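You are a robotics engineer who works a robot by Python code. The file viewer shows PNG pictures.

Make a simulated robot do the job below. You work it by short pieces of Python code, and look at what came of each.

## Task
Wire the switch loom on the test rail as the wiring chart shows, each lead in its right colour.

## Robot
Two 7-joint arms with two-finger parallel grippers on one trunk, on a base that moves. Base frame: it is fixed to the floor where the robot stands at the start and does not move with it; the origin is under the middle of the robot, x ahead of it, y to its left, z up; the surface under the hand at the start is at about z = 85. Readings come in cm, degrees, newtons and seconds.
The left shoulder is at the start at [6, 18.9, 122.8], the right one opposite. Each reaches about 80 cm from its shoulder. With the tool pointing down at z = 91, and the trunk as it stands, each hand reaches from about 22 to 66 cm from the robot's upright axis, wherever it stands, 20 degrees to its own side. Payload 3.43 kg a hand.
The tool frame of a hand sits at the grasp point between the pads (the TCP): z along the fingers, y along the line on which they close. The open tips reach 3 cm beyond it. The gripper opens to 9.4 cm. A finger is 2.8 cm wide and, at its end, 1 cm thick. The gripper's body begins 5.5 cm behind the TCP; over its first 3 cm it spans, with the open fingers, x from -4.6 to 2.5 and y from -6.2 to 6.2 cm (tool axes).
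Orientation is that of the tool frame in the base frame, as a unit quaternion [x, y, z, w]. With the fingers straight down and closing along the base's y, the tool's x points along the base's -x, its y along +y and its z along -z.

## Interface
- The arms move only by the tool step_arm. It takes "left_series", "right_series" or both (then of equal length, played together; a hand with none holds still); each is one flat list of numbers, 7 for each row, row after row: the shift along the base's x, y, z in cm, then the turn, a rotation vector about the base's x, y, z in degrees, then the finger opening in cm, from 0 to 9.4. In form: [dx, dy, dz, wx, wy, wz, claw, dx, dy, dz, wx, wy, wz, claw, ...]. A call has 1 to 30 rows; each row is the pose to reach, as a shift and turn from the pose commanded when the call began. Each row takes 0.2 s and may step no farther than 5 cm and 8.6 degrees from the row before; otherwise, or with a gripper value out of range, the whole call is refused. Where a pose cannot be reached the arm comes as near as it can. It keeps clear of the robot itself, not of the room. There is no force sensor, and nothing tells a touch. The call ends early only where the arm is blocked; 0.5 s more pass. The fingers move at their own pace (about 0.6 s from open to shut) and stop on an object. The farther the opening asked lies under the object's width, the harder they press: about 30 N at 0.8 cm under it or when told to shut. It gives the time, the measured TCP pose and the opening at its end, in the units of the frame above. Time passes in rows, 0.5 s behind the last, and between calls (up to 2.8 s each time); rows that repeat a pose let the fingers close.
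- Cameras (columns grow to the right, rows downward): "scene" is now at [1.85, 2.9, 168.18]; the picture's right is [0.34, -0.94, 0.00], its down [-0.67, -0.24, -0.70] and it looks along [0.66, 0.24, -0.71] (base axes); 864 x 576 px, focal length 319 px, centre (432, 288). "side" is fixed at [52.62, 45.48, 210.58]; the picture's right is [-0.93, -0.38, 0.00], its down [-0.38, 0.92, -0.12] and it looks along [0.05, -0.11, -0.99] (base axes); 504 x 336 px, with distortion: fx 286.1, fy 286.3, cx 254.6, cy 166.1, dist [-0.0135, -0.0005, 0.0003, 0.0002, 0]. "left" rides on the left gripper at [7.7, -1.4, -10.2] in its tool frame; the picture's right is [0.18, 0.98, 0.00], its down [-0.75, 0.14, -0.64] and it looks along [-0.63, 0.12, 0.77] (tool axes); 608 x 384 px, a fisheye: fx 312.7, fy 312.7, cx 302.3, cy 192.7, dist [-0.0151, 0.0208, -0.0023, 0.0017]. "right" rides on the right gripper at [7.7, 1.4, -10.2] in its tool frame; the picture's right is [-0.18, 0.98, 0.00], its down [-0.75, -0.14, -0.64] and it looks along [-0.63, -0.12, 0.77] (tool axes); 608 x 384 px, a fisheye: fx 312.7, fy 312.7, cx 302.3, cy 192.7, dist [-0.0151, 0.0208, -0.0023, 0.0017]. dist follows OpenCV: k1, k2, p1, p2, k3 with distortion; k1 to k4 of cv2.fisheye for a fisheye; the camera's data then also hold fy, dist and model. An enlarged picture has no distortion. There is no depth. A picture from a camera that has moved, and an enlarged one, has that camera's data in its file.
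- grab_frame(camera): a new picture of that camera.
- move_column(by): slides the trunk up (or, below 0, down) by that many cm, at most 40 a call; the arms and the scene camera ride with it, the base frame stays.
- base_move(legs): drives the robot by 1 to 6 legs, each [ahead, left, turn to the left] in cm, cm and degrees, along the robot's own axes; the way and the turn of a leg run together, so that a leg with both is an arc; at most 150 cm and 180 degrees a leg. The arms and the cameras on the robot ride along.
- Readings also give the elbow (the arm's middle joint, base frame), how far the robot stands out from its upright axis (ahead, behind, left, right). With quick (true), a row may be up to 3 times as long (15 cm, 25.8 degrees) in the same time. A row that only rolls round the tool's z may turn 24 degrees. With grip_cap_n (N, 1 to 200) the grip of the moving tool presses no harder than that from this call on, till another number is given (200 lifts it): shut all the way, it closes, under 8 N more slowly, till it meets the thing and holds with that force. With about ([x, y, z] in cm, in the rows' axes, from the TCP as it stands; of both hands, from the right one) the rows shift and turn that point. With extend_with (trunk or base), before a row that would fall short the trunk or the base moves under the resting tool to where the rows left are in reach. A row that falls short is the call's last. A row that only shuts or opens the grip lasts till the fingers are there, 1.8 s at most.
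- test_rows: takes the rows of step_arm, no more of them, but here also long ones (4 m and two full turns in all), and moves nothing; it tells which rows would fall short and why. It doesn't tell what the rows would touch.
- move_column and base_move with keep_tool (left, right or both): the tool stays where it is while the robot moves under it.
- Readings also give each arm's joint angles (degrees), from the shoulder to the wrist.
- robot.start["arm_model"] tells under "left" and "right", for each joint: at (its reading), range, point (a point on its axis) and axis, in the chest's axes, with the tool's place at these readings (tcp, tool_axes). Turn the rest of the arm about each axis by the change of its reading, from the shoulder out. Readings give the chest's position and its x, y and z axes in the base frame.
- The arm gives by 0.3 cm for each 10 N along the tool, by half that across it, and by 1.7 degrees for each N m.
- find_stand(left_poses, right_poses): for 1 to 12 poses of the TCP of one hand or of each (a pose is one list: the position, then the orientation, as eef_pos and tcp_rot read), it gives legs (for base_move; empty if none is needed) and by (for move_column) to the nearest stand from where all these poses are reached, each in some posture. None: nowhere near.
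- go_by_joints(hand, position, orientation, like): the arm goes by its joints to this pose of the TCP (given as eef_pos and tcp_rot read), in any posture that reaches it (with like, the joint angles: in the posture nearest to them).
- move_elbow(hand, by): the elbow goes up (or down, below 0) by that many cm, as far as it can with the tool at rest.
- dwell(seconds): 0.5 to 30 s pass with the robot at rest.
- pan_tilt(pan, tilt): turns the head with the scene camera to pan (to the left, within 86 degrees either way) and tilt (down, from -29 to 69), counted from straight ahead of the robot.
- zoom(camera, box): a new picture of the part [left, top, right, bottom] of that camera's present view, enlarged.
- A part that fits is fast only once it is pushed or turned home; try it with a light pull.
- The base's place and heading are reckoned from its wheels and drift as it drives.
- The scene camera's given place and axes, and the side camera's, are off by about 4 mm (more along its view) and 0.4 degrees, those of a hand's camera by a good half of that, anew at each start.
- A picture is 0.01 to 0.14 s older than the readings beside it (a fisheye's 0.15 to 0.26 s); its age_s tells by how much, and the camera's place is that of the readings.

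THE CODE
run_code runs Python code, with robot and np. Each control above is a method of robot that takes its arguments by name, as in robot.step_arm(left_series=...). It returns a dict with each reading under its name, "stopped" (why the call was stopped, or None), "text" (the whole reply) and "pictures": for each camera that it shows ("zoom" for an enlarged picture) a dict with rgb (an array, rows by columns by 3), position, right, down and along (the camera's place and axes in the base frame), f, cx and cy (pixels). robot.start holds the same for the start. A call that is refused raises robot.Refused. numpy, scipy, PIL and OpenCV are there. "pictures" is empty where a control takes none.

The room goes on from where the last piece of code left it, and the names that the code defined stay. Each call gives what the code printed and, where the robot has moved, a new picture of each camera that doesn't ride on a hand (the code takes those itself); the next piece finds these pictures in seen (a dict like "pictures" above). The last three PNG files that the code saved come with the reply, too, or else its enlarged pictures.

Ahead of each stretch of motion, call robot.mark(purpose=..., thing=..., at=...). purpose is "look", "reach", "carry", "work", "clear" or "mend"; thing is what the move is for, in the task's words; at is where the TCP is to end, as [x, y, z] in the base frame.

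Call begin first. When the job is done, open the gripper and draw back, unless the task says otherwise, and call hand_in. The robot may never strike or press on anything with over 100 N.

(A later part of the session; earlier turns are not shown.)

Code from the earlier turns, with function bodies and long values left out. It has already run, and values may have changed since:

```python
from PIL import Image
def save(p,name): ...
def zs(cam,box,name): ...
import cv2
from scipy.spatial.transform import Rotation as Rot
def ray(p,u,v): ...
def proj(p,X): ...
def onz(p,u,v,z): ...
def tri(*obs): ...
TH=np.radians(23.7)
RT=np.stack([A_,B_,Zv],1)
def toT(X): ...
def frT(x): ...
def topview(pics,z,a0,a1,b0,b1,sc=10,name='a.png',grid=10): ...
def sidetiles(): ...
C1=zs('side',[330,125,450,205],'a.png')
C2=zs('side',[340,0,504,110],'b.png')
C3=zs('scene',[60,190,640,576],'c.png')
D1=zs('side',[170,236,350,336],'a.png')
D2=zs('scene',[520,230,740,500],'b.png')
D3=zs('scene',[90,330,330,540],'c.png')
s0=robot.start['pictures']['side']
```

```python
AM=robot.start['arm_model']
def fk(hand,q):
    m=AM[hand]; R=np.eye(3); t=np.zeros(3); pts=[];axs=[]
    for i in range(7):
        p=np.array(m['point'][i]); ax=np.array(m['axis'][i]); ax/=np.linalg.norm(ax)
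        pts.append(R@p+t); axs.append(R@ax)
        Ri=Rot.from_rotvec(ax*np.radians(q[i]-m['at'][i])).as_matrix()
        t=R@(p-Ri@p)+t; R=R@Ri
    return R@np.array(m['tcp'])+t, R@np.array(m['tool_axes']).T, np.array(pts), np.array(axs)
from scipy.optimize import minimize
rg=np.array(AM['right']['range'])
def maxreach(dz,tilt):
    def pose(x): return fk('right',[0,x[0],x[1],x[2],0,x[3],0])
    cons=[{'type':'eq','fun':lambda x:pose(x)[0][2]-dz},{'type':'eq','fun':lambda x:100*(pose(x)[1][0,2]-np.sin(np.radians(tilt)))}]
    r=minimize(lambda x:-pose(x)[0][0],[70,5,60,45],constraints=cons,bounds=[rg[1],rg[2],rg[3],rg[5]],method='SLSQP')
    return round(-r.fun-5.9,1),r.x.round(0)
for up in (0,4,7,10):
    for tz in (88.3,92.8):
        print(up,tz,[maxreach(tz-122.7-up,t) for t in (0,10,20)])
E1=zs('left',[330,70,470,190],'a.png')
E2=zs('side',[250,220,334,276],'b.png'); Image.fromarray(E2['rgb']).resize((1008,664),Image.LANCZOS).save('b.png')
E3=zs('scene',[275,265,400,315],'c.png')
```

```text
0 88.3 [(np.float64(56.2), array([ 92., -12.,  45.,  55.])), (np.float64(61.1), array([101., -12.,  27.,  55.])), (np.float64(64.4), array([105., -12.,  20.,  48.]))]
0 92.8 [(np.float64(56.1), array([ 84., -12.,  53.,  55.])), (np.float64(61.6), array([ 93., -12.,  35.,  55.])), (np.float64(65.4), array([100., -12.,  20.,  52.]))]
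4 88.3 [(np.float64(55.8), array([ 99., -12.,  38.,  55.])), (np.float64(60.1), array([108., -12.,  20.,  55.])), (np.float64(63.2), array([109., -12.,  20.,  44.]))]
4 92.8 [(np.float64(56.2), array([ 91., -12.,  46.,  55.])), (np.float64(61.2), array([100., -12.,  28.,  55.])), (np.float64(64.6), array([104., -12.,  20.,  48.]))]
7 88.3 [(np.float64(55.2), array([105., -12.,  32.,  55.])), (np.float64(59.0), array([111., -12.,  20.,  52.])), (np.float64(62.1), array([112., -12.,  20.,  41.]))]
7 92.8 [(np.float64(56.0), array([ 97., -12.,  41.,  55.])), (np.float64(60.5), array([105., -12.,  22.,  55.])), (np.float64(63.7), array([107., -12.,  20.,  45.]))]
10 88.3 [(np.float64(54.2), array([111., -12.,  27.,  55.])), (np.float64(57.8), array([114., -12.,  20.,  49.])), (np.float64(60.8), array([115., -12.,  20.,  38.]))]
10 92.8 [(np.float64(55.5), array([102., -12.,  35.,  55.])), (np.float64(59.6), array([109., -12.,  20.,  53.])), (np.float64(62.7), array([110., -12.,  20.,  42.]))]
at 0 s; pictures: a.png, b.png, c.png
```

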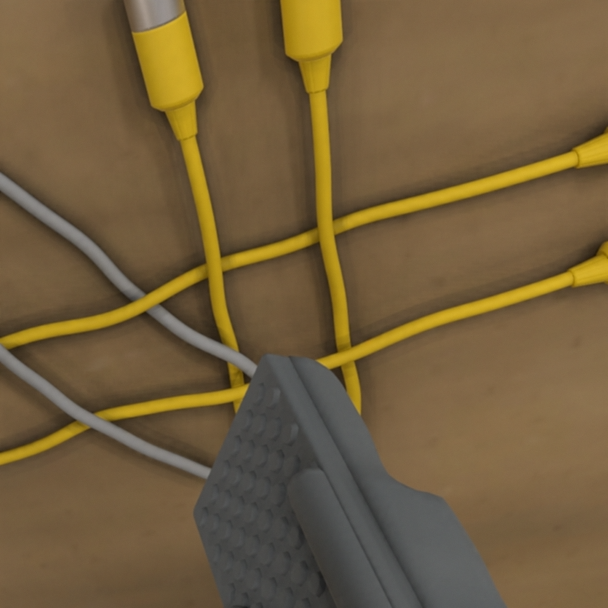

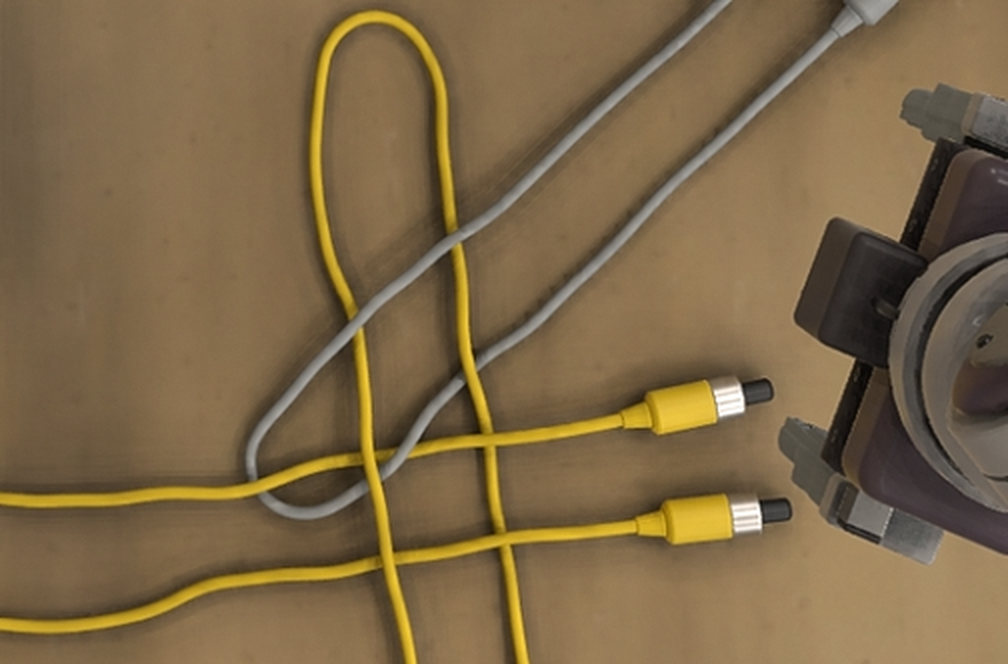

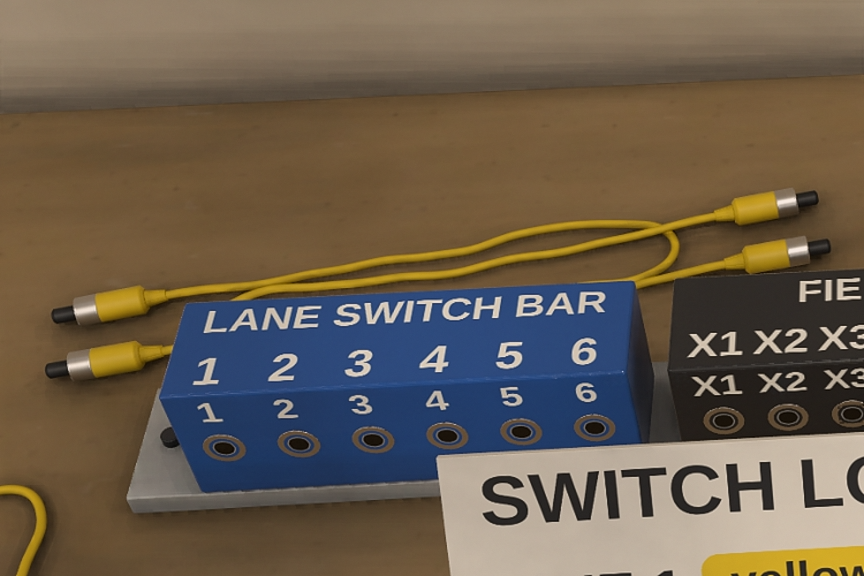

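```python
ST={'r':robot.start}
ORG=np.zeros(3)
def setframe(th,org):
    global TH,RT,ORG
    TH=th; c,s_=np.cos(th),np.sin(th); RT=np.array([[c,-s_,0],[s_,c,0],[0,0,1.]]); ORG=np.array(org,float)
def toT(X): return (np.asarray(X)-ORG)@RT
def frT(x): return np.asarray(x)@RT.T+ORG
R0=np.diag([-1.,1,-1])
def rotT(psi,ta=0,tb=0):   # tool orientation in table axes; ta/tb lean the fingers toward +a/+b
    return Rot.from_rotvec(np.radians([tb,-ta,0])).as_matrix()@Rot.from_euler('z',psi,degrees=True).as_matrix()@R0
def upd(r):
    if 'left_eef_pos' in r: ST['r']=r
    if r.get('stopped'): print('STOPPED',r['stopped'])
    return r
def tcp(h,r=None):
    r=r or ST['r']; return np.array(r[h+'_eef_pos'],float),Rot.from_quat(r[h+'_tcp_rot']).as_matrix()
def radial(h,p):
    r=ST['r']; ax=np.array(r['chest axes']); sh=toT(np.array(r['chest position'])+5.9*ax[0]+(18.9 if h=='left' else -18.9)*ax[1])
    return np.degrees(np.arctan2(p[1]-sh[1],p[0]-sh[0])),np.hypot(p[1]-sh[1],p[0]-sh[0]),sh
def cur(h):
    p,R=tcp(h); p=toT(p); R=RT.T@R; z=R[:,2]
    ang=np.arccos(np.clip(-z[2],-1,1)); n=np.hypot(z[0],z[1]); ta,tb=(np.degrees(ang)*z[:2]/n if n>1e-9 else (0,0))
    M=Rot.from_rotvec(np.radians([tb,-ta,0])).as_matrix().T@R@R0
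    psi=np.degrees(np.arctan2(M[1,0],M[0,0])); rad=radial(h,p)[0]; psi=rad+(psi-rad+180)%360-180
    return np.array([*p,psi,ta,tb])
OPEN={'left':9.4,'right':9.4}
def W(a,b,z,psi,op=None,ta=0,tb=0,v=4.0,r=4.0): return dict(x=np.array([a,b,z,psi,ta,tb],float),op=op,v=v,r=r)
def path(h,ws,start=None,op0=None,acc=1.3,wmax=8.2):
    x0=cur(h) if start is None else start; op=OPEN[h] if op0 is None else op0
    X=[np.r_[x0,op,ws[0]['v']]]
    for w in ws:
        op=op if w['op'] is None else w['op']; X.append(np.r_[w['x'],op,w['v']])
    X=np.array(X); n=len(X); pts=[X[0]]; vs=[X[1][7]]
    L=[max(np.linalg.norm(X[i+1][:3]-X[i][:3]),1e-6) for i in range(n-1)]
    prev=X[0]
    for i in range(1,n):
        if i<n-1:
            r_=ws[i-1]['r']; e=X[i]+(X[i-1]-X[i])*min(r_/L[i-1],.5); f=X[i]+(X[i+1]-X[i])*min(r_/L[i],.5)
        else: e=X[i]
        for t in np.linspace(0,1,41)[1:]: pts.append(prev+(e-prev)*t); vs.append(X[i][7])
        if i<n-1:
            for t in np.linspace(0,1,31)[1:]: pts.append((1-t)**2*e+2*t*(1-t)*X[i]+t*t*f); vs.append(X[i][7]*(1-t)+X[i+1][7]*t)
            prev=f
    pts=np.array(pts); vs=np.array(vs)[1:]; d=np.diff(pts,axis=0)
    dl=np.linalg.norm(d[:,:3],axis=1); da=np.linalg.norm(d[:,3:6],axis=1); ds=np.maximum(np.maximum(dl,da*0.3),1e-7)
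    vm=ds/np.maximum(np.maximum(dl/vs,da/wmax),1e-9); vm=np.minimum(vm,4.8)
    v=0.3
    for i in range(len(vm)): v=min(vm[i],np.sqrt(v*v+2*acc*ds[i])); vm[i]=v
    v=0.2
    for i in range(len(vm))[::-1]: v=min(vm[i],np.sqrt(v*v+2*acc*ds[i])); vm[i]=v
    T=np.r_[0,np.cumsum(ds/vm)]; N=max(1,int(np.ceil(T[-1])))
    tt=np.linspace(0,T[-1],N+1)[1:]
    return np.stack([np.interp(tt,T,pts[:,k]) for k in range(7)],1)
def rows_of(h,Pth,ref=None):
    ref=cur(h) if ref is None else ref; Rr=rotT(*ref[3:6]); out=[]
    for x in Pth:
        dp=RT@(x[:3]-ref[:3]); w=RT@Rot.from_matrix(rotT(*x[3:6])@Rr.T).as_rotvec(degrees=True)
        out+=[*dp,*w,float(np.clip(x[6],0,9.4))]
    return [round(float(v),4) for v in out]
def show(h):
    r=ST['r']; print(h,'T',cur(h),'w',r[h+'_gripper_width'],'q',r[h+'_joint angles'],'chest z',r['chest position'][2],'t',r['time_s'])
def play(paths,**kw):
    n=max(len(p) for p in paths.values())
    paths={h:np.vstack([p]+[p[-1:]]*(n-len(p))) for h,p in paths.items()}
    k=int(np.ceil(n/30)); m=int(np.ceil(n/k)); refs={h:cur(h) for h in paths}
    for i in range(0,n,m):
        r=upd(robot.step_arm(**{h+'_series':rows_of(h,p[i:i+m],refs[h]) for h,p in paths.items()},**kw))
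        for h,p in paths.items(): refs[h]=p[i:i+m][-1][:6]; OPEN[h]=p[i:i+m][-1][6]
        if r.get('stopped'): break
    for h,p in paths.items(): show(h); print('   rows',n,'err',cur(h)-p[-1][:6])
    return r
def go(h,ws,**kw): return play({h:path(h,ws)},**kw)
def mark(purpose,thing,x): robot.mark(purpose=purpose,thing=thing,at=[round(float(v),1) for v in frT(np.array(x[:3],float))])

mark('reach','yellow lead in front of the rail',[61,-38,113])
upd(robot.move_column(by=5))
tg=toT(np.array([32.5,-37,113.]))
go('right',[W(*tg,-23.7-20,op=4.0)])
th=np.radians(23.8); V=np.array([[np.sin(th),-(1-np.cos(th))],[1-np.cos(th),np.sin(th)]])/th
d=frT([28,-1,0])[:2]-np.array(ST['r']['robot x, y, heading'][:2]); leg=np.linalg.solve(V,d); print(leg)
mark('reach','grey lead in front of the rail',[51.6,48.7,113])
r=upd(robot.base_move(legs=[[float(leg[0]),float(leg[1]),23.8]])); print(r['text'])
r=upd(robot.pan_tilt(pan=0,tilt=55))
show('left');show('right')
```

```text
right T [ 14.7  -47.09 113.19 -43.74   0.29   0.22] w 4.02 q [35.1, 12.8, 19.6, 116.0, 0.6, 31.7, -15.4] chest z 127.73 t 3.6
   rows 7 err [-0.19 -0.15  0.19 -0.04  0.29  0.22]
[27.55  4.53]
time_s: 6.0
left_eef_pos: [27.14, 65.49, 113.49]
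left_tcp_rot: [-0.213, 0.977, -0.002, -0.002]
left_gripper_width: 9.4
left_joint angles: [60.1, 17.0, 19.5, 106.9, -0.1, 36.7, -60.1]
left_elbow: [25.11, 46.28, 153.62]
right_eef_pos: [71.17, -10.07, 113.02]
right_tcp_rot: [-0.039, 0.999, 0.002, -0.001]
right_gripper_width: 4.02
right_joint angles: [35.0, 12.8, 19.6, 115.9, 0.5, 31.8, -15.4]
right_elbow: [54.21, -7.42, 154.84]
trunk travel left (down, up): [-85.0, 14.0]
robot x, y, heading: [26.7, 9.8, 24.6]
stands out: [38.0, 24.6, 56.2, 42.6]
chest position: [26.27, 10.37, 127.78]
chest axes: [[0.909, 0.4169, -0.0018], [-0.4169, 0.909, -0.0006], [0.0014, 0.0013, 1.0]]
head pan, tilt: [19.7, 45.6]
left T [ 51.06  49.14 113.47   0.9   -0.13  -0.09] w 9.4 q [60.1, 17.0, 19.5, 107.0, 0.0, 36.7, -60.1] chest z 127.67 t 7.3
right T [ 60.96 -37.86 113.01 -19.23   0.08   0.21] w 4.02 q [35.1, 12.8, 19.6, 115.9, 0.6, 31.7, -15.4] chest z 127.67 t 7.3
at 7 s; pictures: scene, side
```

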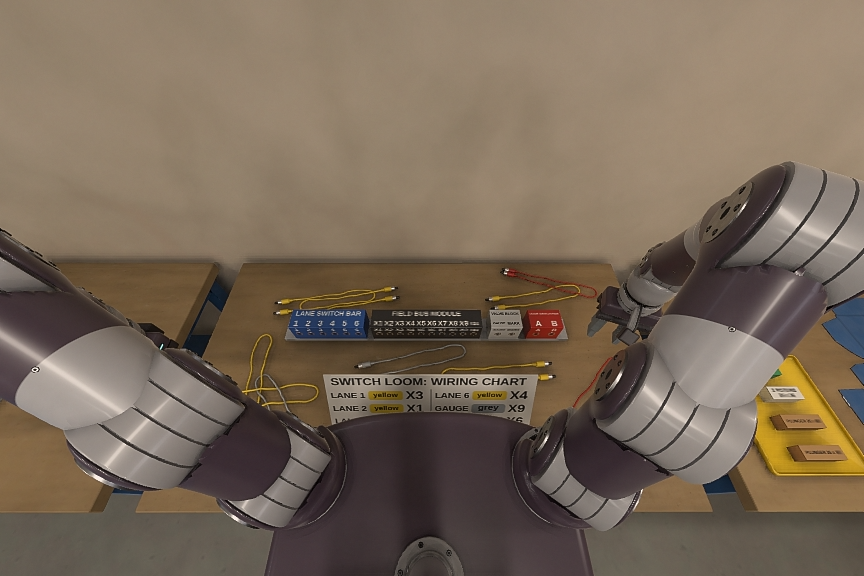

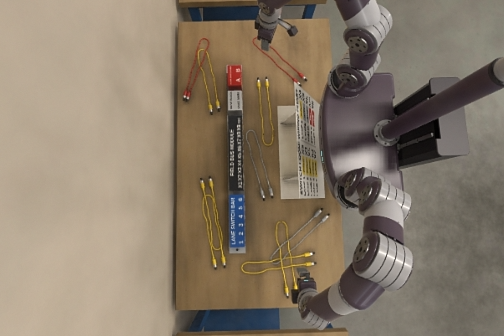

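```python
F1=zs('scene',[270,290,414,386],'a.png')
F2=zs('scene',[355,290,499,386],'b.png')
F3=zs('scene',[440,290,584,386],'c.png')
print({a:b for a,b in F1.items() if a!='rgb'})
```

```text
{'position': array([ 27.38,  10.74, 171.93]), 'right': array([ 0.42, -0.91,  0.  ]), 'down': array([-0.74, -0.34, -0.57]), 'along': array([ 0.52,  0.24, -0.82]), 'f': 1912.4, 'cx': 972.0, 'cy': -12.0, 'age_s': 0.115}
at 7 s; pictures: a.png, b.png, c.png
```

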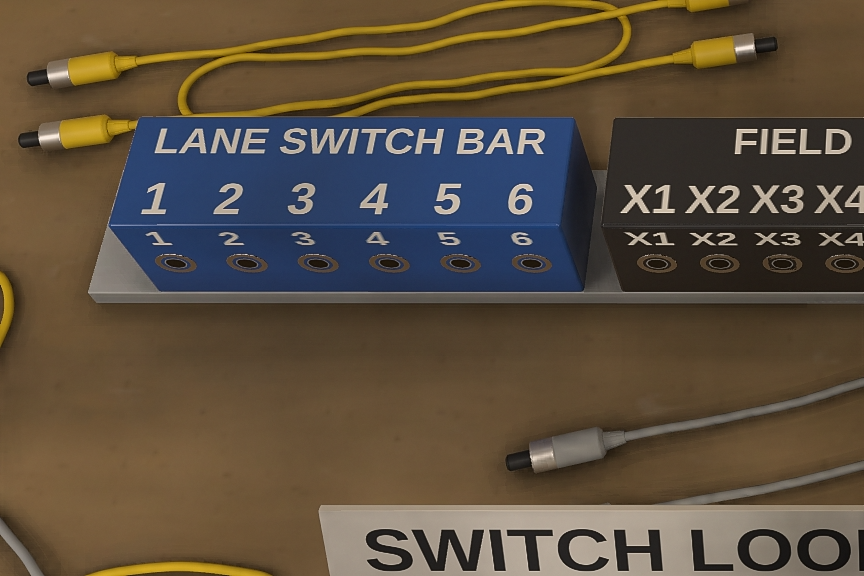

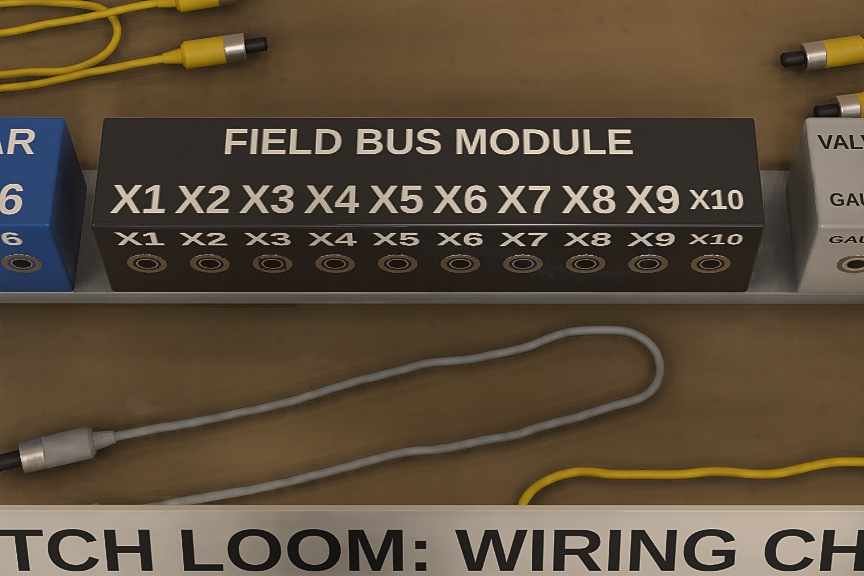

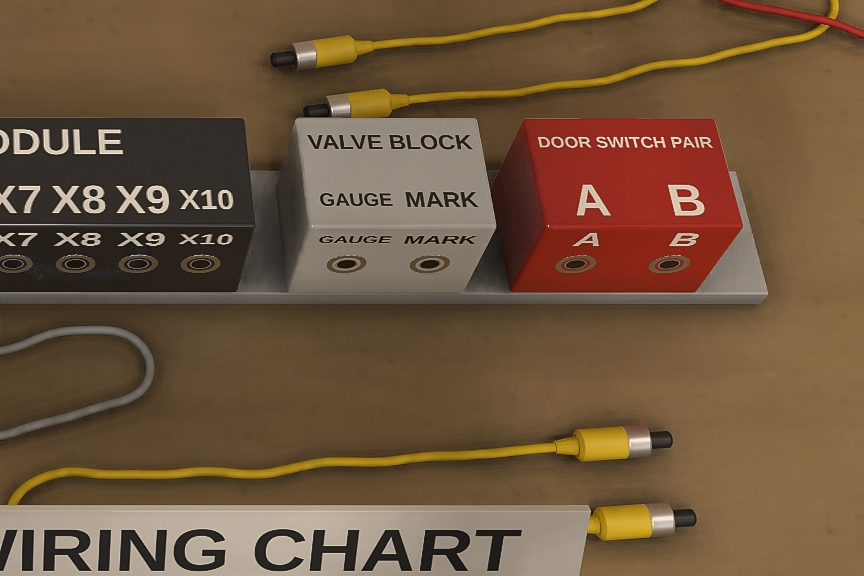

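```python
sk={'L1':(F1,175.5,263),'L2':(F1,246.5,263),'L3':(F1,317.5,263),'L4':(F1,388.5,263.2),'L5':(F1,459.5,263.2),'L6':(F1,530.5,263.3)}
for i,u in enumerate([146.5,209,272,334.5,397,460,522.5,585,648,710.5]): sk['X%d'%(i+1)]=(F2,u,263.6)
sk.update({'GAUGE':(F3,346,264.2),'MARK':(F3,429.7,264.2),'A':(F3,575.7,264.3),'B':(F3,668.7,264.4)})
for z in (93.0,93.4,93.8):
    a,b=onz(F1,110,225,z),onz(F3,742,226.5,z); print(z,toT(a),toT(b),np.linalg.norm(a-b),np.degrees(np.arctan2((b-a)[0],-(b-a)[1])))
for k,o in sk.items(): print(k,toT(onz(*o,89.8)))
HR=robot.grab_frame(camera='right')['pictures']['right']; save(HR,'a.png')
HL=robot.grab_frame(camera='left')['pictures']['left']; save(HL,'b.png')
for p in (HR,HL): print({a:b for a,b in p.items() if a!='rgb'})
```

```text
93.0 [70.74 39.39 93.  ] [ 71.8  -37.21  93.  ] 76.60676480885347 24.499145992111764
93.4 [70.53 39.18 93.4 ] [ 71.59 -37.03  93.4 ] 76.21853845735795 24.499145992111764
93.8 [70.32 38.98 93.8 ] [ 71.37 -36.85  93.8 ] 75.83031210586243 24.499145992111767
L1 [70.43 37.35 89.8 ]
L2 [70.48 33.97 89.8 ]
L3 [70.53 30.59 89.8 ]
L4 [70.57 27.21 89.8 ]
L5 [70.62 23.82 89.8 ]
L6 [70.67 20.44 89.8 ]
X1 [70.74 14.44 89.8 ]
X2 [70.79 11.46 89.8 ]
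X3 [70.83  8.46 89.8 ]
X4 [70.88  5.48 89.8 ]
X5 [70.92  2.51 89.8 ]
X6 [70.97 -0.5  89.8 ]
X7 [71.01 -3.47 89.8 ]
X8 [71.06 -6.45 89.8 ]
X9 [71.1  -9.45 89.8 ]
X10 [ 71.15 -12.43  89.8 ]
GAUGE [ 71.22 -19.36  89.8 ]
MARK [ 71.28 -23.35  89.8 ]
A [ 71.38 -30.3   89.8 ]
B [ 71.44 -34.73  89.8 ]
{'position': array([ 63.31,  -9.37, 123.47]), 'right': array([0.11, 0.99, 0.  ]), 'down': array([ 0.76, -0.08,  0.64]), 'along': array([ 0.64, -0.07, -0.77]), 'f': 312.7, 'cx': 302.3, 'cy': 192.7, 'fy': 312.7, 'dist': array([-0.02,  0.02, -0.  ,  0.  ]), 'model': 'fisheye', 'age_s': 0.223}
{'position': array([ 20.78,  60.99, 123.65]), 'right': array([-0.58,  0.82, -0.  ]), 'down': array([0.63, 0.44, 0.64]), 'along': array([ 0.52,  0.37, -0.77]), 'f': 312.7, 'cx': 302.3, 'cy': 192.7, 'fy': 312.7, 'dist': array([-0.02,  0.02, -0.  ,  0.  ]), 'model': 'fisheye', 'age_s': 0.228}
at 7 s; pictures: a.png, b.png
```

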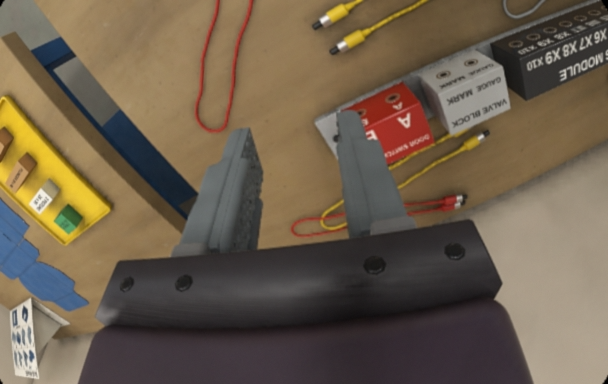

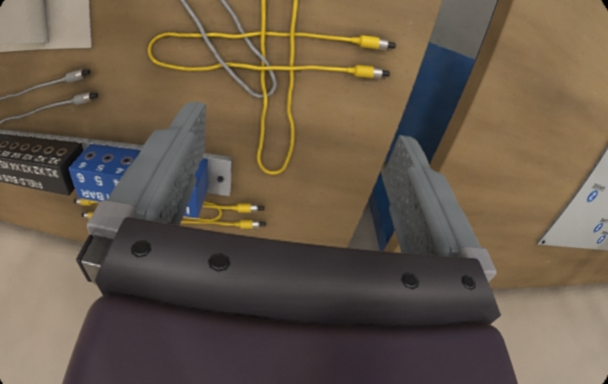

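```python
SB={'L%d'%(i+1):36.6-3.4*i for i in range(6)}
SB.update({'X%d'%(i+1):13.57-3.0*i for i in range(10)})
SB.update({'GAUGE':-20.39,'MARK':-24.4,'A':-31.38,'B':-35.83})
FA=70.7; SZ=89.5; TZ=85.3
X5=onz(*sk['X5'],89.5); th=np.radians(24.5); setframe(th,[0,0,0]); o=X5-frT([FA,SB['X5'],89.5]); setframe(th,o); print(o)
from scipy.optimize import least_squares
def chestpose():
    r=ST['r']; return np.array(r['chest position'],float),np.array(r['chest axes'],float).T
def ik(h,x,q0=None,j3=20):
    cp,cR=chestpose(); p=cR.T@(frT(x[:3])-cp); R=cR.T@RT@rotT(*x[3:6])
    q0=np.array(ST['r'][h+'_joint angles']) if q0 is None else q0; rg=np.array(AM[h]['range'])
    def f(q):
        a,b,_,_=fk(h,q); return np.r_[a-p,Rot.from_matrix(b@R.T).as_rotvec(degrees=True)*.5,(q[2]-j3)*.003]
    s=least_squares(f,np.clip(q0,rg[:,0]+.1,rg[:,1]-.1),bounds=(rg[:,0],rg[:,1]),xtol=1e-4,ftol=1e-5,max_nfev=40)
    return s.x,np.linalg.norm(s.fun[:6])
def boxd(Pn,c,hs,R=np.eye(3)):
    q=np.abs((Pn-c)@R)-hs; return np.linalg.norm(np.maximum(q,0),axis=1)+np.minimum(q.max(1),0)
CH_T=np.array([51.4,0,111.5]);CH_B=np.array([36.,0,86.2]); u=(CH_T-CH_B); Lc=np.linalg.norm(u); u/=Lc
OBS={'chart':((CH_T+CH_B)/2+[0,-1,0],np.array([Lc/2,21.3,.3]),np.stack([u,[0,1,0],np.cross(u,[0,1,0])],1)),
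     'chartfoot':(np.array([45.6,-1,85.6]),np.array([9.8,21.2,.5]),np.eye(3)),
     'gus1':(np.array([48,11.3,92]),np.array([3.5,.4,9]),np.eye(3)),'gus2':(np.array([48,-13.5,92]),np.array([3.5,.4,9]),np.eye(3)),
     'blocks':(np.array([73.7,.4,89.4]),np.array([3.0,38.3,4.0]),np.eye(3)),
     'wall':(np.array([111,0,100]),np.array([10,200,200]),np.eye(3))}
def grid(xs,ys,zs_): return np.array([[x,y,z] for x in xs for y in ys for z in zs_],float)
def handpts(h,op):
    sy=-1.4 if h=='left' else 1.4; yb=max(5.4,op/2+1.6)
    parts={'finger':(np.vstack([grid([-1.4,1.4],[-op/2-1,-op/2,op/2,op/2+1],[3,1.5]),grid([-1.4,1.4],[-op/2-1.8,op/2+1.8],[-1,-3,-5])]),0),
     'body':(grid([-2.5,0,2.5],np.linspace(-yb,yb,7),[-5.5,-8,-11]),0),'bump':(grid([-5.6,-4],[-2,0,2],[-7.5,-10,-12]),0),
     'wrist':(grid([0],[0],[-13,-15,-17,-19]),4.2),'cam':(np.array([[8.5,sy,-11.2],[6,sy/2,-13]]),2.3)}
    return parts
def check(h,Pth,step=2,verbose=True):
    worst={}; q=None; cp,cR=chestpose(); emax=0; qs=[]
    idx=sorted(set(list(range(0,len(Pth),step))+[len(Pth)-1]))
    for i in idx:
        x=Pth[i]; q,e=ik(h,x,q); emax=max(emax,e); qs.append(q)
        R=rotT(*x[3:6]); parts={k:(p@R.T+x[:3],r) for k,(p,r) in handpts(h,x[6]).items()}
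        _,_,pts,axs=fk(h,q); pts=toT(pts@cR.T+cp); axs=axs@cR.T@RT
        parts['j6']=(pts[5]+np.outer([-2.5,0,2.5],axs[5]),3.6)
        parts['forearm']=(np.linspace(pts[5],pts[4],8),3.9)
        parts['elbow']=(np.vstack([np.linspace(pts[4],pts[3],3),np.linspace(pts[3],pts[2],4)]),6.5)
        for k,(p,r) in parts.items():
            for o,(c,hs,Rb) in OBS.items():
                d=boxd(p,c,hs,Rb).min()-r
                if d<worst.get((k,o),(99,))[0]: worst[(k,o)]=(round(float(d),1),i)
    qs=np.array(qs); w=sorted(worst.items(),key=lambda t:t[1][0])[:4]
    if verbose: print('check',h,'rows',len(Pth),'ikerr %.2f'%emax,'j6max %.0f j7 %.0f..%.0f j2min %.0f'%(qs[:,5].max(),qs[:,6].min(),qs[:,6].max(),qs[:,1].min()),w)
    return w[0][1][0],emax
def test(h,Pth):
    Q=Pth if len(Pth)<=30 else Pth[np.linspace(0,len(Pth)-1,30).round().astype(int)]
    print(robot.test_rows(**{h+'_series':rows_of(h,Q)})['text'])
print(toT(onz(F1,506,462,86.1)),toT(onz(F1,604,441,86.1)),toT(onz(F1,320,506,111.3)),toT(onz(F3,590,506,111.3)))
print(cur('left'))
p1=path('left',[W(60,27,103,70,op=4.5,r=8),W(60,16.5,95,101,op=3.6)])
check('left',p1); test('left',p1)
check('left',np.array([[59.3,16.3,88.5,101,0,0,3.6]]))
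```

```text
[0.38 0.13 0.  ]
[62.12 20.22 86.1 ] [63.16 15.75 86.1 ] [ 50.89  19.67 111.3 ] [ 50.93 -22.31 111.3 ]
[ 51.34  48.47 113.47   0.1   -0.14  -0.09]
check left rows 14 ikerr 0.00 j6max 35 j7 -54..103 j2min 17 [(('body', 'chart'), (2.9, 10)), (('body', 'gus1'), (3.9, 13)), (('cam', 'chart'), (4.1, 8)), (('wrist', 'chart'), (4.2, 13))]
every row is in reach
check left rows 1 ikerr 0.00 j6max -15 j7 103..103 j2min 58 [(('finger', 'chartfoot'), (0.9, 0)), (('body', 'gus1'), (3.2, 0)), (('forearm', 'chart'), (4.1, 0)), (('j6', 'chart'), (4.3, 0))]
at 7 s; pictures: scene, side
```

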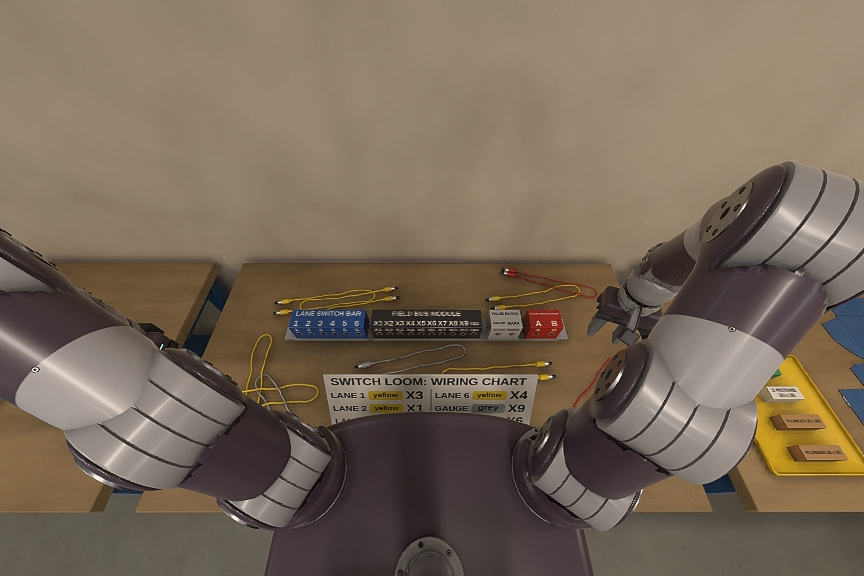

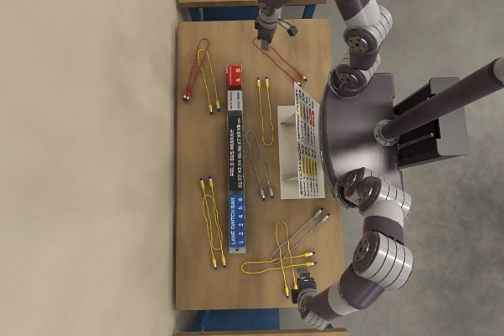

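```python
def zat(cam,X,half=40,name=None,ref=None):
    ref=ref or robot.grab_frame(camera=cam)['pictures'][cam]; u,v=proj(ref,frT(np.array(X,float))); h,w=ref['rgb'].shape[:2]
    u=np.clip(u,half,w-half); v=np.clip(v,half,h-half)
    z=robot.zoom(camera=cam,box=[float(u-half),float(v-half),float(u+half),float(v+half)])['pictures']['zoom']
    if name: save(z,name)
    return z
V0a=zat('left',[61,17.5,86],36); V0b=zat('left',[70.7,23,89.5],36)
V0c=zat('right',[61.5,-33,86],36); V0d=zat('right',[70.7,-26,89.5],50)
p1=path('left',[W(61,28,104,65,op=4.5,r=8),W(60.3,16.5,95,101,op=3.6)])
check('left',p1)
mark('reach','grey lead, first plug',[59.3,16.3,88.5])
play({'left':p1})
HL=robot.grab_frame(camera='left')['pictures']['left']; save(HL,'a.png')
V1a=zat('left',[61,17.5,86],70,'b.png')
Image.fromarray(np.hstack([V0a['rgb'],V0b['rgb']])).save('c.png')
```

```text
check left rows 14 ikerr 0.01 j6max 35 j7 -90..48 j2min 17 [(('body', 'chart'), (3.5, 10)), (('body', 'gus1'), (4.2, 13)), (('wrist', 'chart'), (4.5, 13)), (('cam', 'chart'), (5.0, 8))]
left T [ 60.13  16.47  95.18 100.99  -0.07   0.09] w 3.54 q [-2.1, 30.4, 43.2, 108.8, 2.1, -2.3, 100.8] chest z 128.1 t 11.4
   rows 14 err [-0.17 -0.03  0.18 -0.01 -0.07  0.09]
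at 11 s; pictures: scene, side, a.png, b.png, c.png
```

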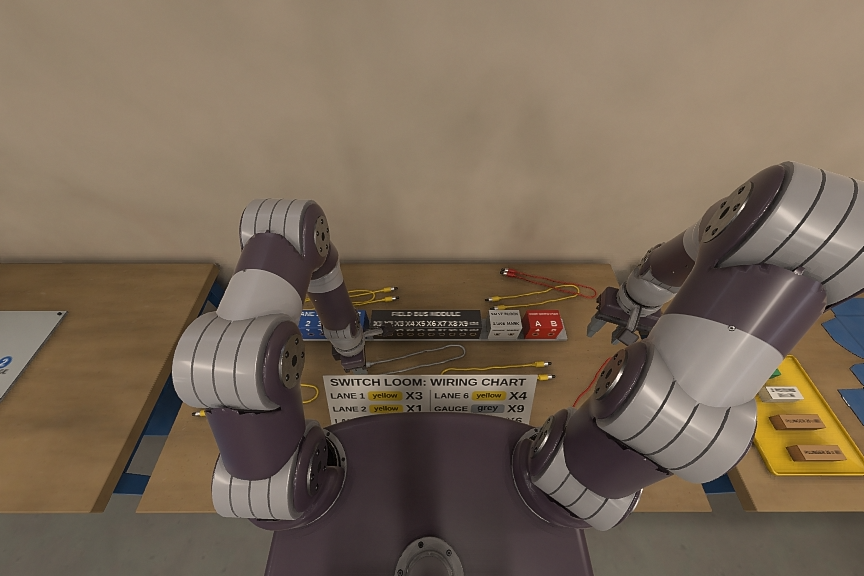

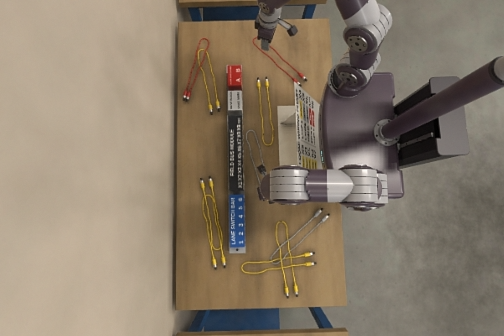

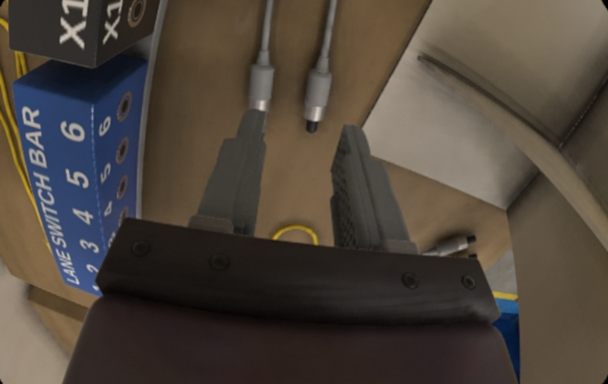

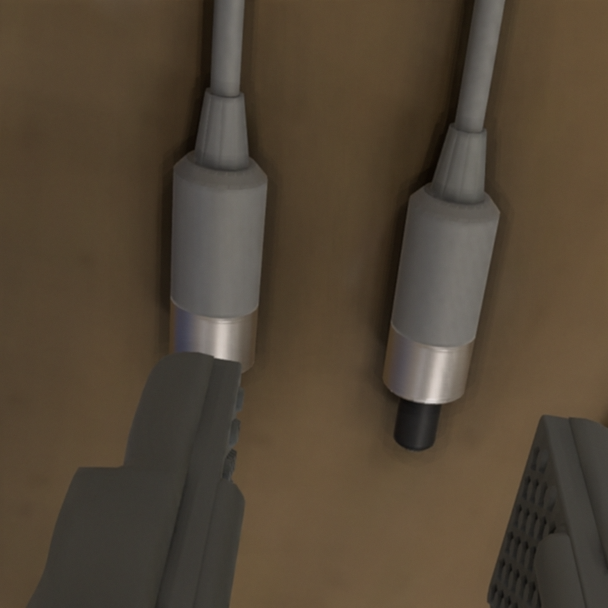

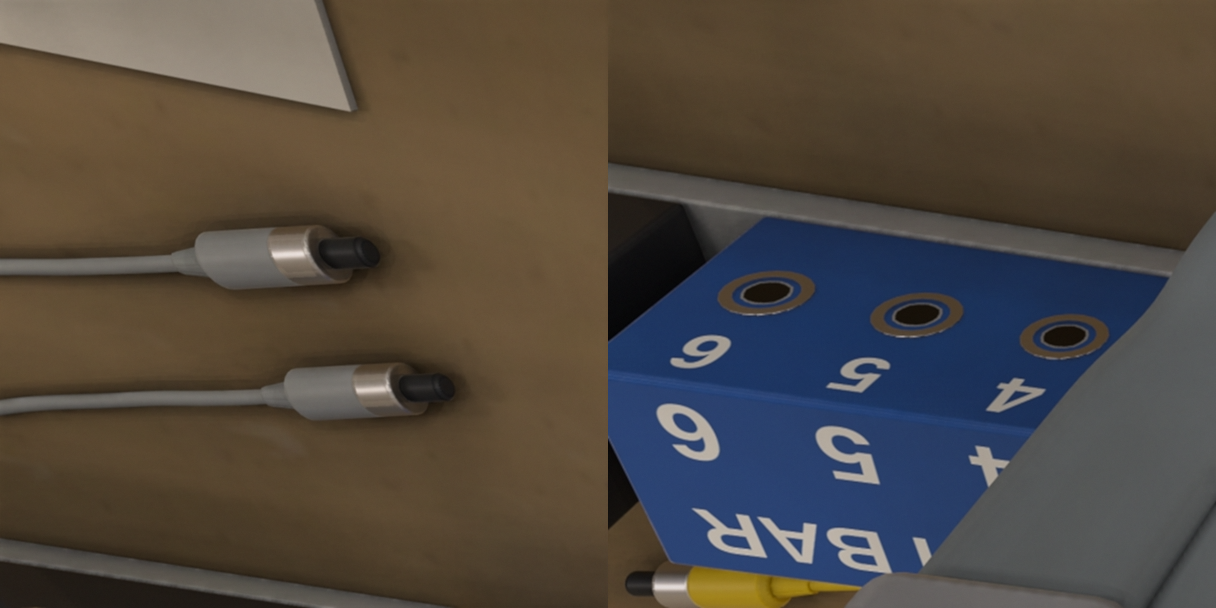

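```python
DEL={'left':np.zeros(6),'right':np.zeros(6)}
def tag(p,h,x=None):
    p['hand']=h; p['tool']=tcp(h) if x is None else (frT(np.array(x[:3])),RT@rotT(*x[3:6])); return p
for p in (V0a,V0b): tag(p,'left',[51.34,48.47,113.47,0.1,-.14,-.09])
for p in (V0c,V0d): tag(p,'right')
tag(V1a,'left')
def cor(p,d=None):
    if 'hand' not in p: return p
    d=DEL[p['hand']] if d is None else d; R=p['tool'][1]; M=Rot.from_rotvec(R@np.radians(d[3:])).as_matrix()
    q=dict(p); q['position']=np.array(p['position'])+R@d[:3]
    for k in('right','down','along'): q[k]=M@np.array(p[k])
    q.pop('hand'); return q
def zat(cam,X,half=40,name=None):
    ref=robot.grab_frame(camera=cam)['pictures'][cam]; u,v=proj(ref,frT(np.array(X,float))); h,w=ref['rgb'].shape[:2]
    u=np.clip(u,half,w-half); v=np.clip(v,half,h-half)
    z=robot.zoom(camera=cam,box=[float(u-half),float(v-half),float(u+half),float(v+half)])['pictures']['zoom']
    if cam in DEL: tag(z,cam)
    if name: save(z,name)
    return z
def rect(p,c,e1,e2,w,h,sc):
    xs=(np.arange(int(w*sc))+.5)/sc-w/2; ys=(np.arange(int(h*sc))+.5)/sc-h/2
    G=np.array(c)+xs[None,:,None]*np.array(e1)+ys[:,None,None]*np.array(e2)
    uv=proj(cor(p),frT(G)).astype(np.float32)-0.5
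    return cv2.remap(p['rgb'],uv[...,0],uv[...,1],cv2.INTER_CUBIC)
V1b=zat('left',[70.7,21,89.5],45); V1c=zat('left',[70.7,13.5,89.5],35); V1d=zat('left',[70.7,28,89.5],45)
Image.fromarray(np.hstack([V1b['rgb'],V1c['rgb']])).save('a.png')
Image.fromarray(np.vstack([rect(p,[FA,23,SZ],[0,-1,0],[0,0,-1],14,5,70) for p in (V0b,V1b,V1d)])).save('b.png')
print({a:b for a,b in V1b.items() if a!='rgb'})
print(tri((V0a,374,254),(V1a,414,444))[1],toT(tri((V0a,374,254),(V1a,414,444))[0]))
```

```text
{'position': array([ 54.03,  34.63, 105.26]), 'right': array([-0.69, -0.72,  0.  ]), 'down': array([-0.55,  0.53,  0.65]), 'along': array([-0.47,  0.45, -0.76]), 'f': 1314.9, 'cx': 1215.8, 'cy': 625.2, 'age_s': 0.226, 'hand': 'left', 'tool': (array([48.27, 40.05, 95.18]), array([[ 0.58, -0.81, -0.  ],
       [-0.81, -0.58,  0.  ],
       [-0.  ,  0.  , -1.  ]]))}
[0.01, 0.01] [58.53 18.9  85.84]
at 11 s; pictures: a.png, b.png
```

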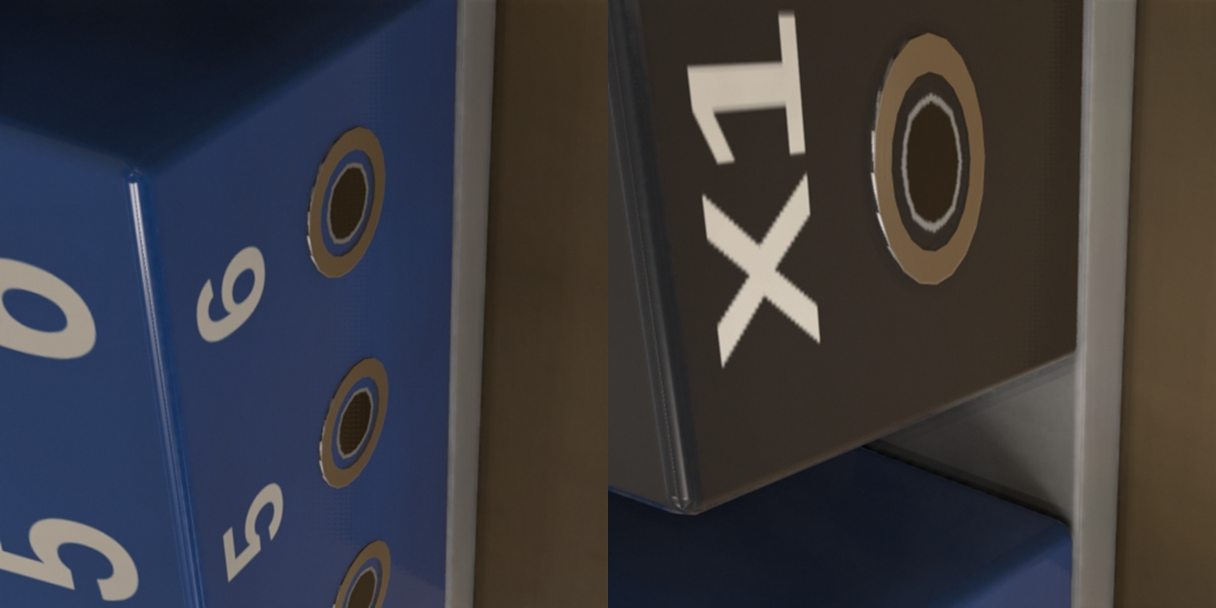

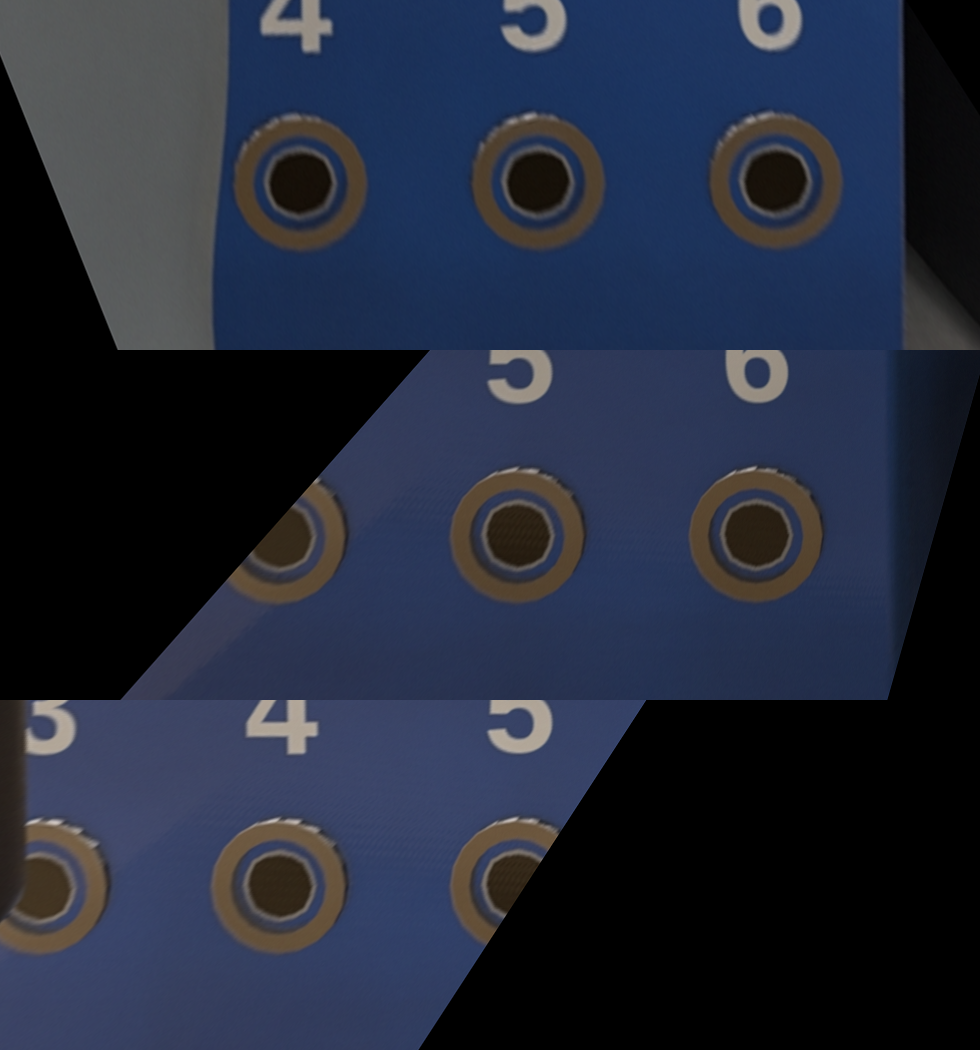

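```python
def findsock(p,name,win=0.7,sc=80,c0=None,ang=(0,360)):
    c=np.array([FA,SB[name],SZ]) if c0 is None else np.array(c0); S_=2*(win+0.75)
    g=cv2.GaussianBlur(rect(p,c,[0,-1,0],[0,0,-1],S_,S_,sc).astype(np.float32).mean(2),(0,0),1.0)
    g=np.log(g+8); n=int(.62*sc); yy,xx=np.mgrid[-n:n+1,-n:n+1]/sc; rr=np.hypot(xx,yy); an=np.degrees(np.arctan2(-yy,xx))
    m=((an-ang[0])%360)<=(ang[1]-ang[0])
    k1=np.exp(-((rr-.48)/.03)**2)*m; k2=np.exp(-((rr-.39)/.03)**2)*m; K=(k1/k1.sum()-k2/k2.sum()).astype(np.float32)
    sc_=cv2.matchTemplate(g,K,cv2.TM_CCORR); i,j=np.unravel_index(sc_.argmax(),sc_.shape)
    def sub(a,b,c_): return 0.5*(a-c_)/(a-2*b+c_)
    di=sub(*sc_[i-1:i+2,j]) if 0<i<sc_.shape[0]-1 else 0; dj=sub(*sc_[i,j-1:j+2]) if 0<j<sc_.shape[1]-1 else 0
    x=(j+dj+n+.5)/sc-S_/2; y=(i+di+n+.5)/sc-S_/2; X=c+[0,-x,-y]
    return proj(cor(p),frT(X)),X,float(sc_.max())
OB=[]
def addsock(p,names,**kw):
    for nme in names:
        uv,X,s_=findsock(p,nme,**kw); print(nme,'db %.2f z %.2f score %.2f'%(X[1]-SB[nme],X[2],s_))
        if s_>0.25: OB.append((p,nme,uv))
addsock(V0b,['L4','L5','L6'],win=1.0); addsock(V1b,['L5','L6']); addsock(V1c,['X1']); addsock(V1d,['L4'])
addsock(V0d,['GAUGE','MARK','A'],win=1.0)
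print(toT(tri(*[(p,*uv) for p,n_,uv in OB if n_=='L5'])[0]))
save(V0d,'a.png')
im=rect(V1a,[60.5,17,85.8],[0,-1,0],[-1,0,0],10,8,100); Image.fromarray(im).save('b.png')
```

```text
L4 db -0.69 z 89.39 score 1.07
L5 db -0.69 z 89.40 score 1.08
L6 db -0.68 z 89.41 score 1.06
L5 db -0.40 z 89.35 score 0.79
L6 db -0.41 z 89.36 score 0.78
X1 db -0.38 z 89.35 score 0.91
L4 db -0.40 z 89.34 score 0.74
GAUGE db -0.94 z 89.46 score 0.91
MARK db -0.93 z 89.44 score 0.93
A db -0.97 z 89.41 score 0.72
[70.6  22.42 89.55]
at 11 s; pictures: a.png, b.png
```

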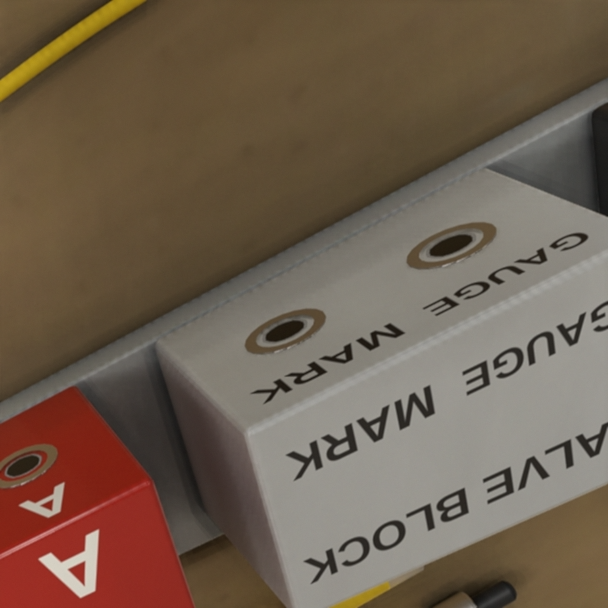

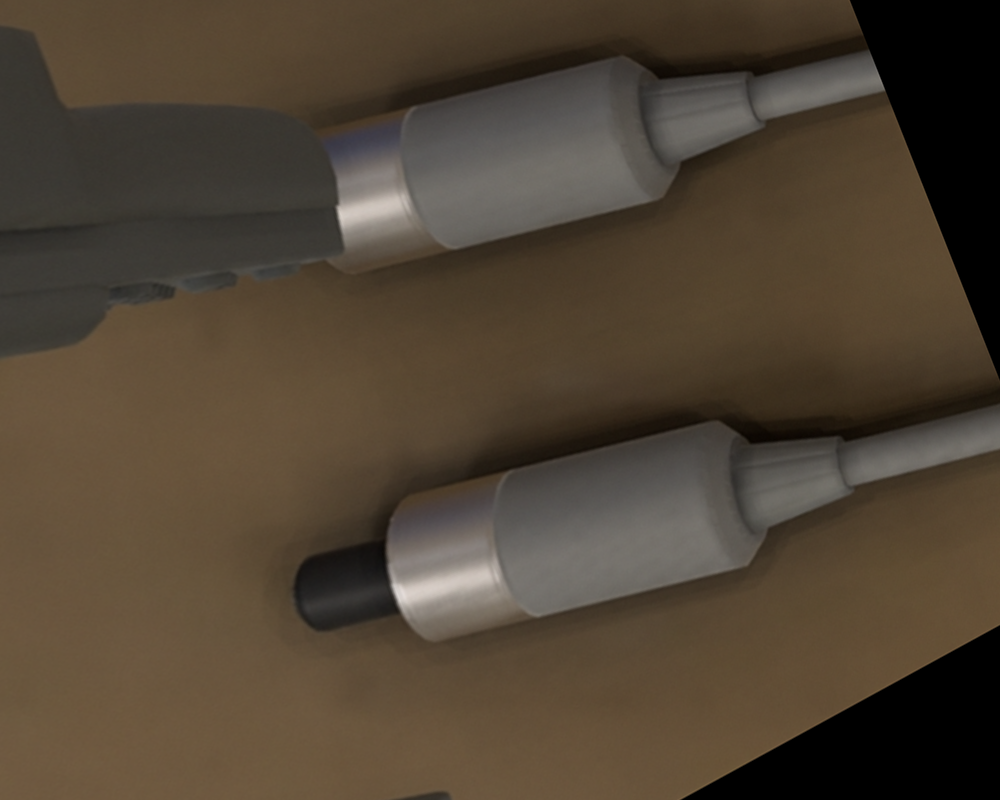

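```python
def grip(h,op,**kw):
    r=upd(robot.step_arm(**{h+'_series':[0,0,0,0,0,0,op]},**kw)); OPEN[h]=op; show(h); return r
def withgrip(Pth,op):
    x=Pth[-1].copy(); x[6]=op; return np.vstack([Pth,x])
p=path('left',[W(59.23,15.95,91,103,op=3.0,v=2.5,r=2),W(59.23,15.95,88.2,103,v=1.5)])
play({'left':withgrip(np.vstack([p,p[-1:]]),0.3)})
HL=robot.grab_frame(camera='left')['pictures']['left']; save(HL,'a.png')
G1=zat('left',[59.0,17,85.75],55,'b.png')
G1b=zat('left',[70.7,21,89.5],45); G1c=zat('left',[70.7,27,89.5],45)
Image.fromarray(np.hstack([G1b['rgb'],G1c['rgb']])).save('c.png')
```

```text
left T [ 59.35  15.86  88.08 103.04  -0.16   0.02] w 1.39 q [-3.3, 43.1, 47.6, 98.5, 0.2, -8.9, 106.1] chest z 128.1 t 13.2
   rows 7 err [ 0.12 -0.09 -0.12  0.04 -0.16  0.02]
at 13 s; pictures: scene, side, a.png, b.png, c.png
```

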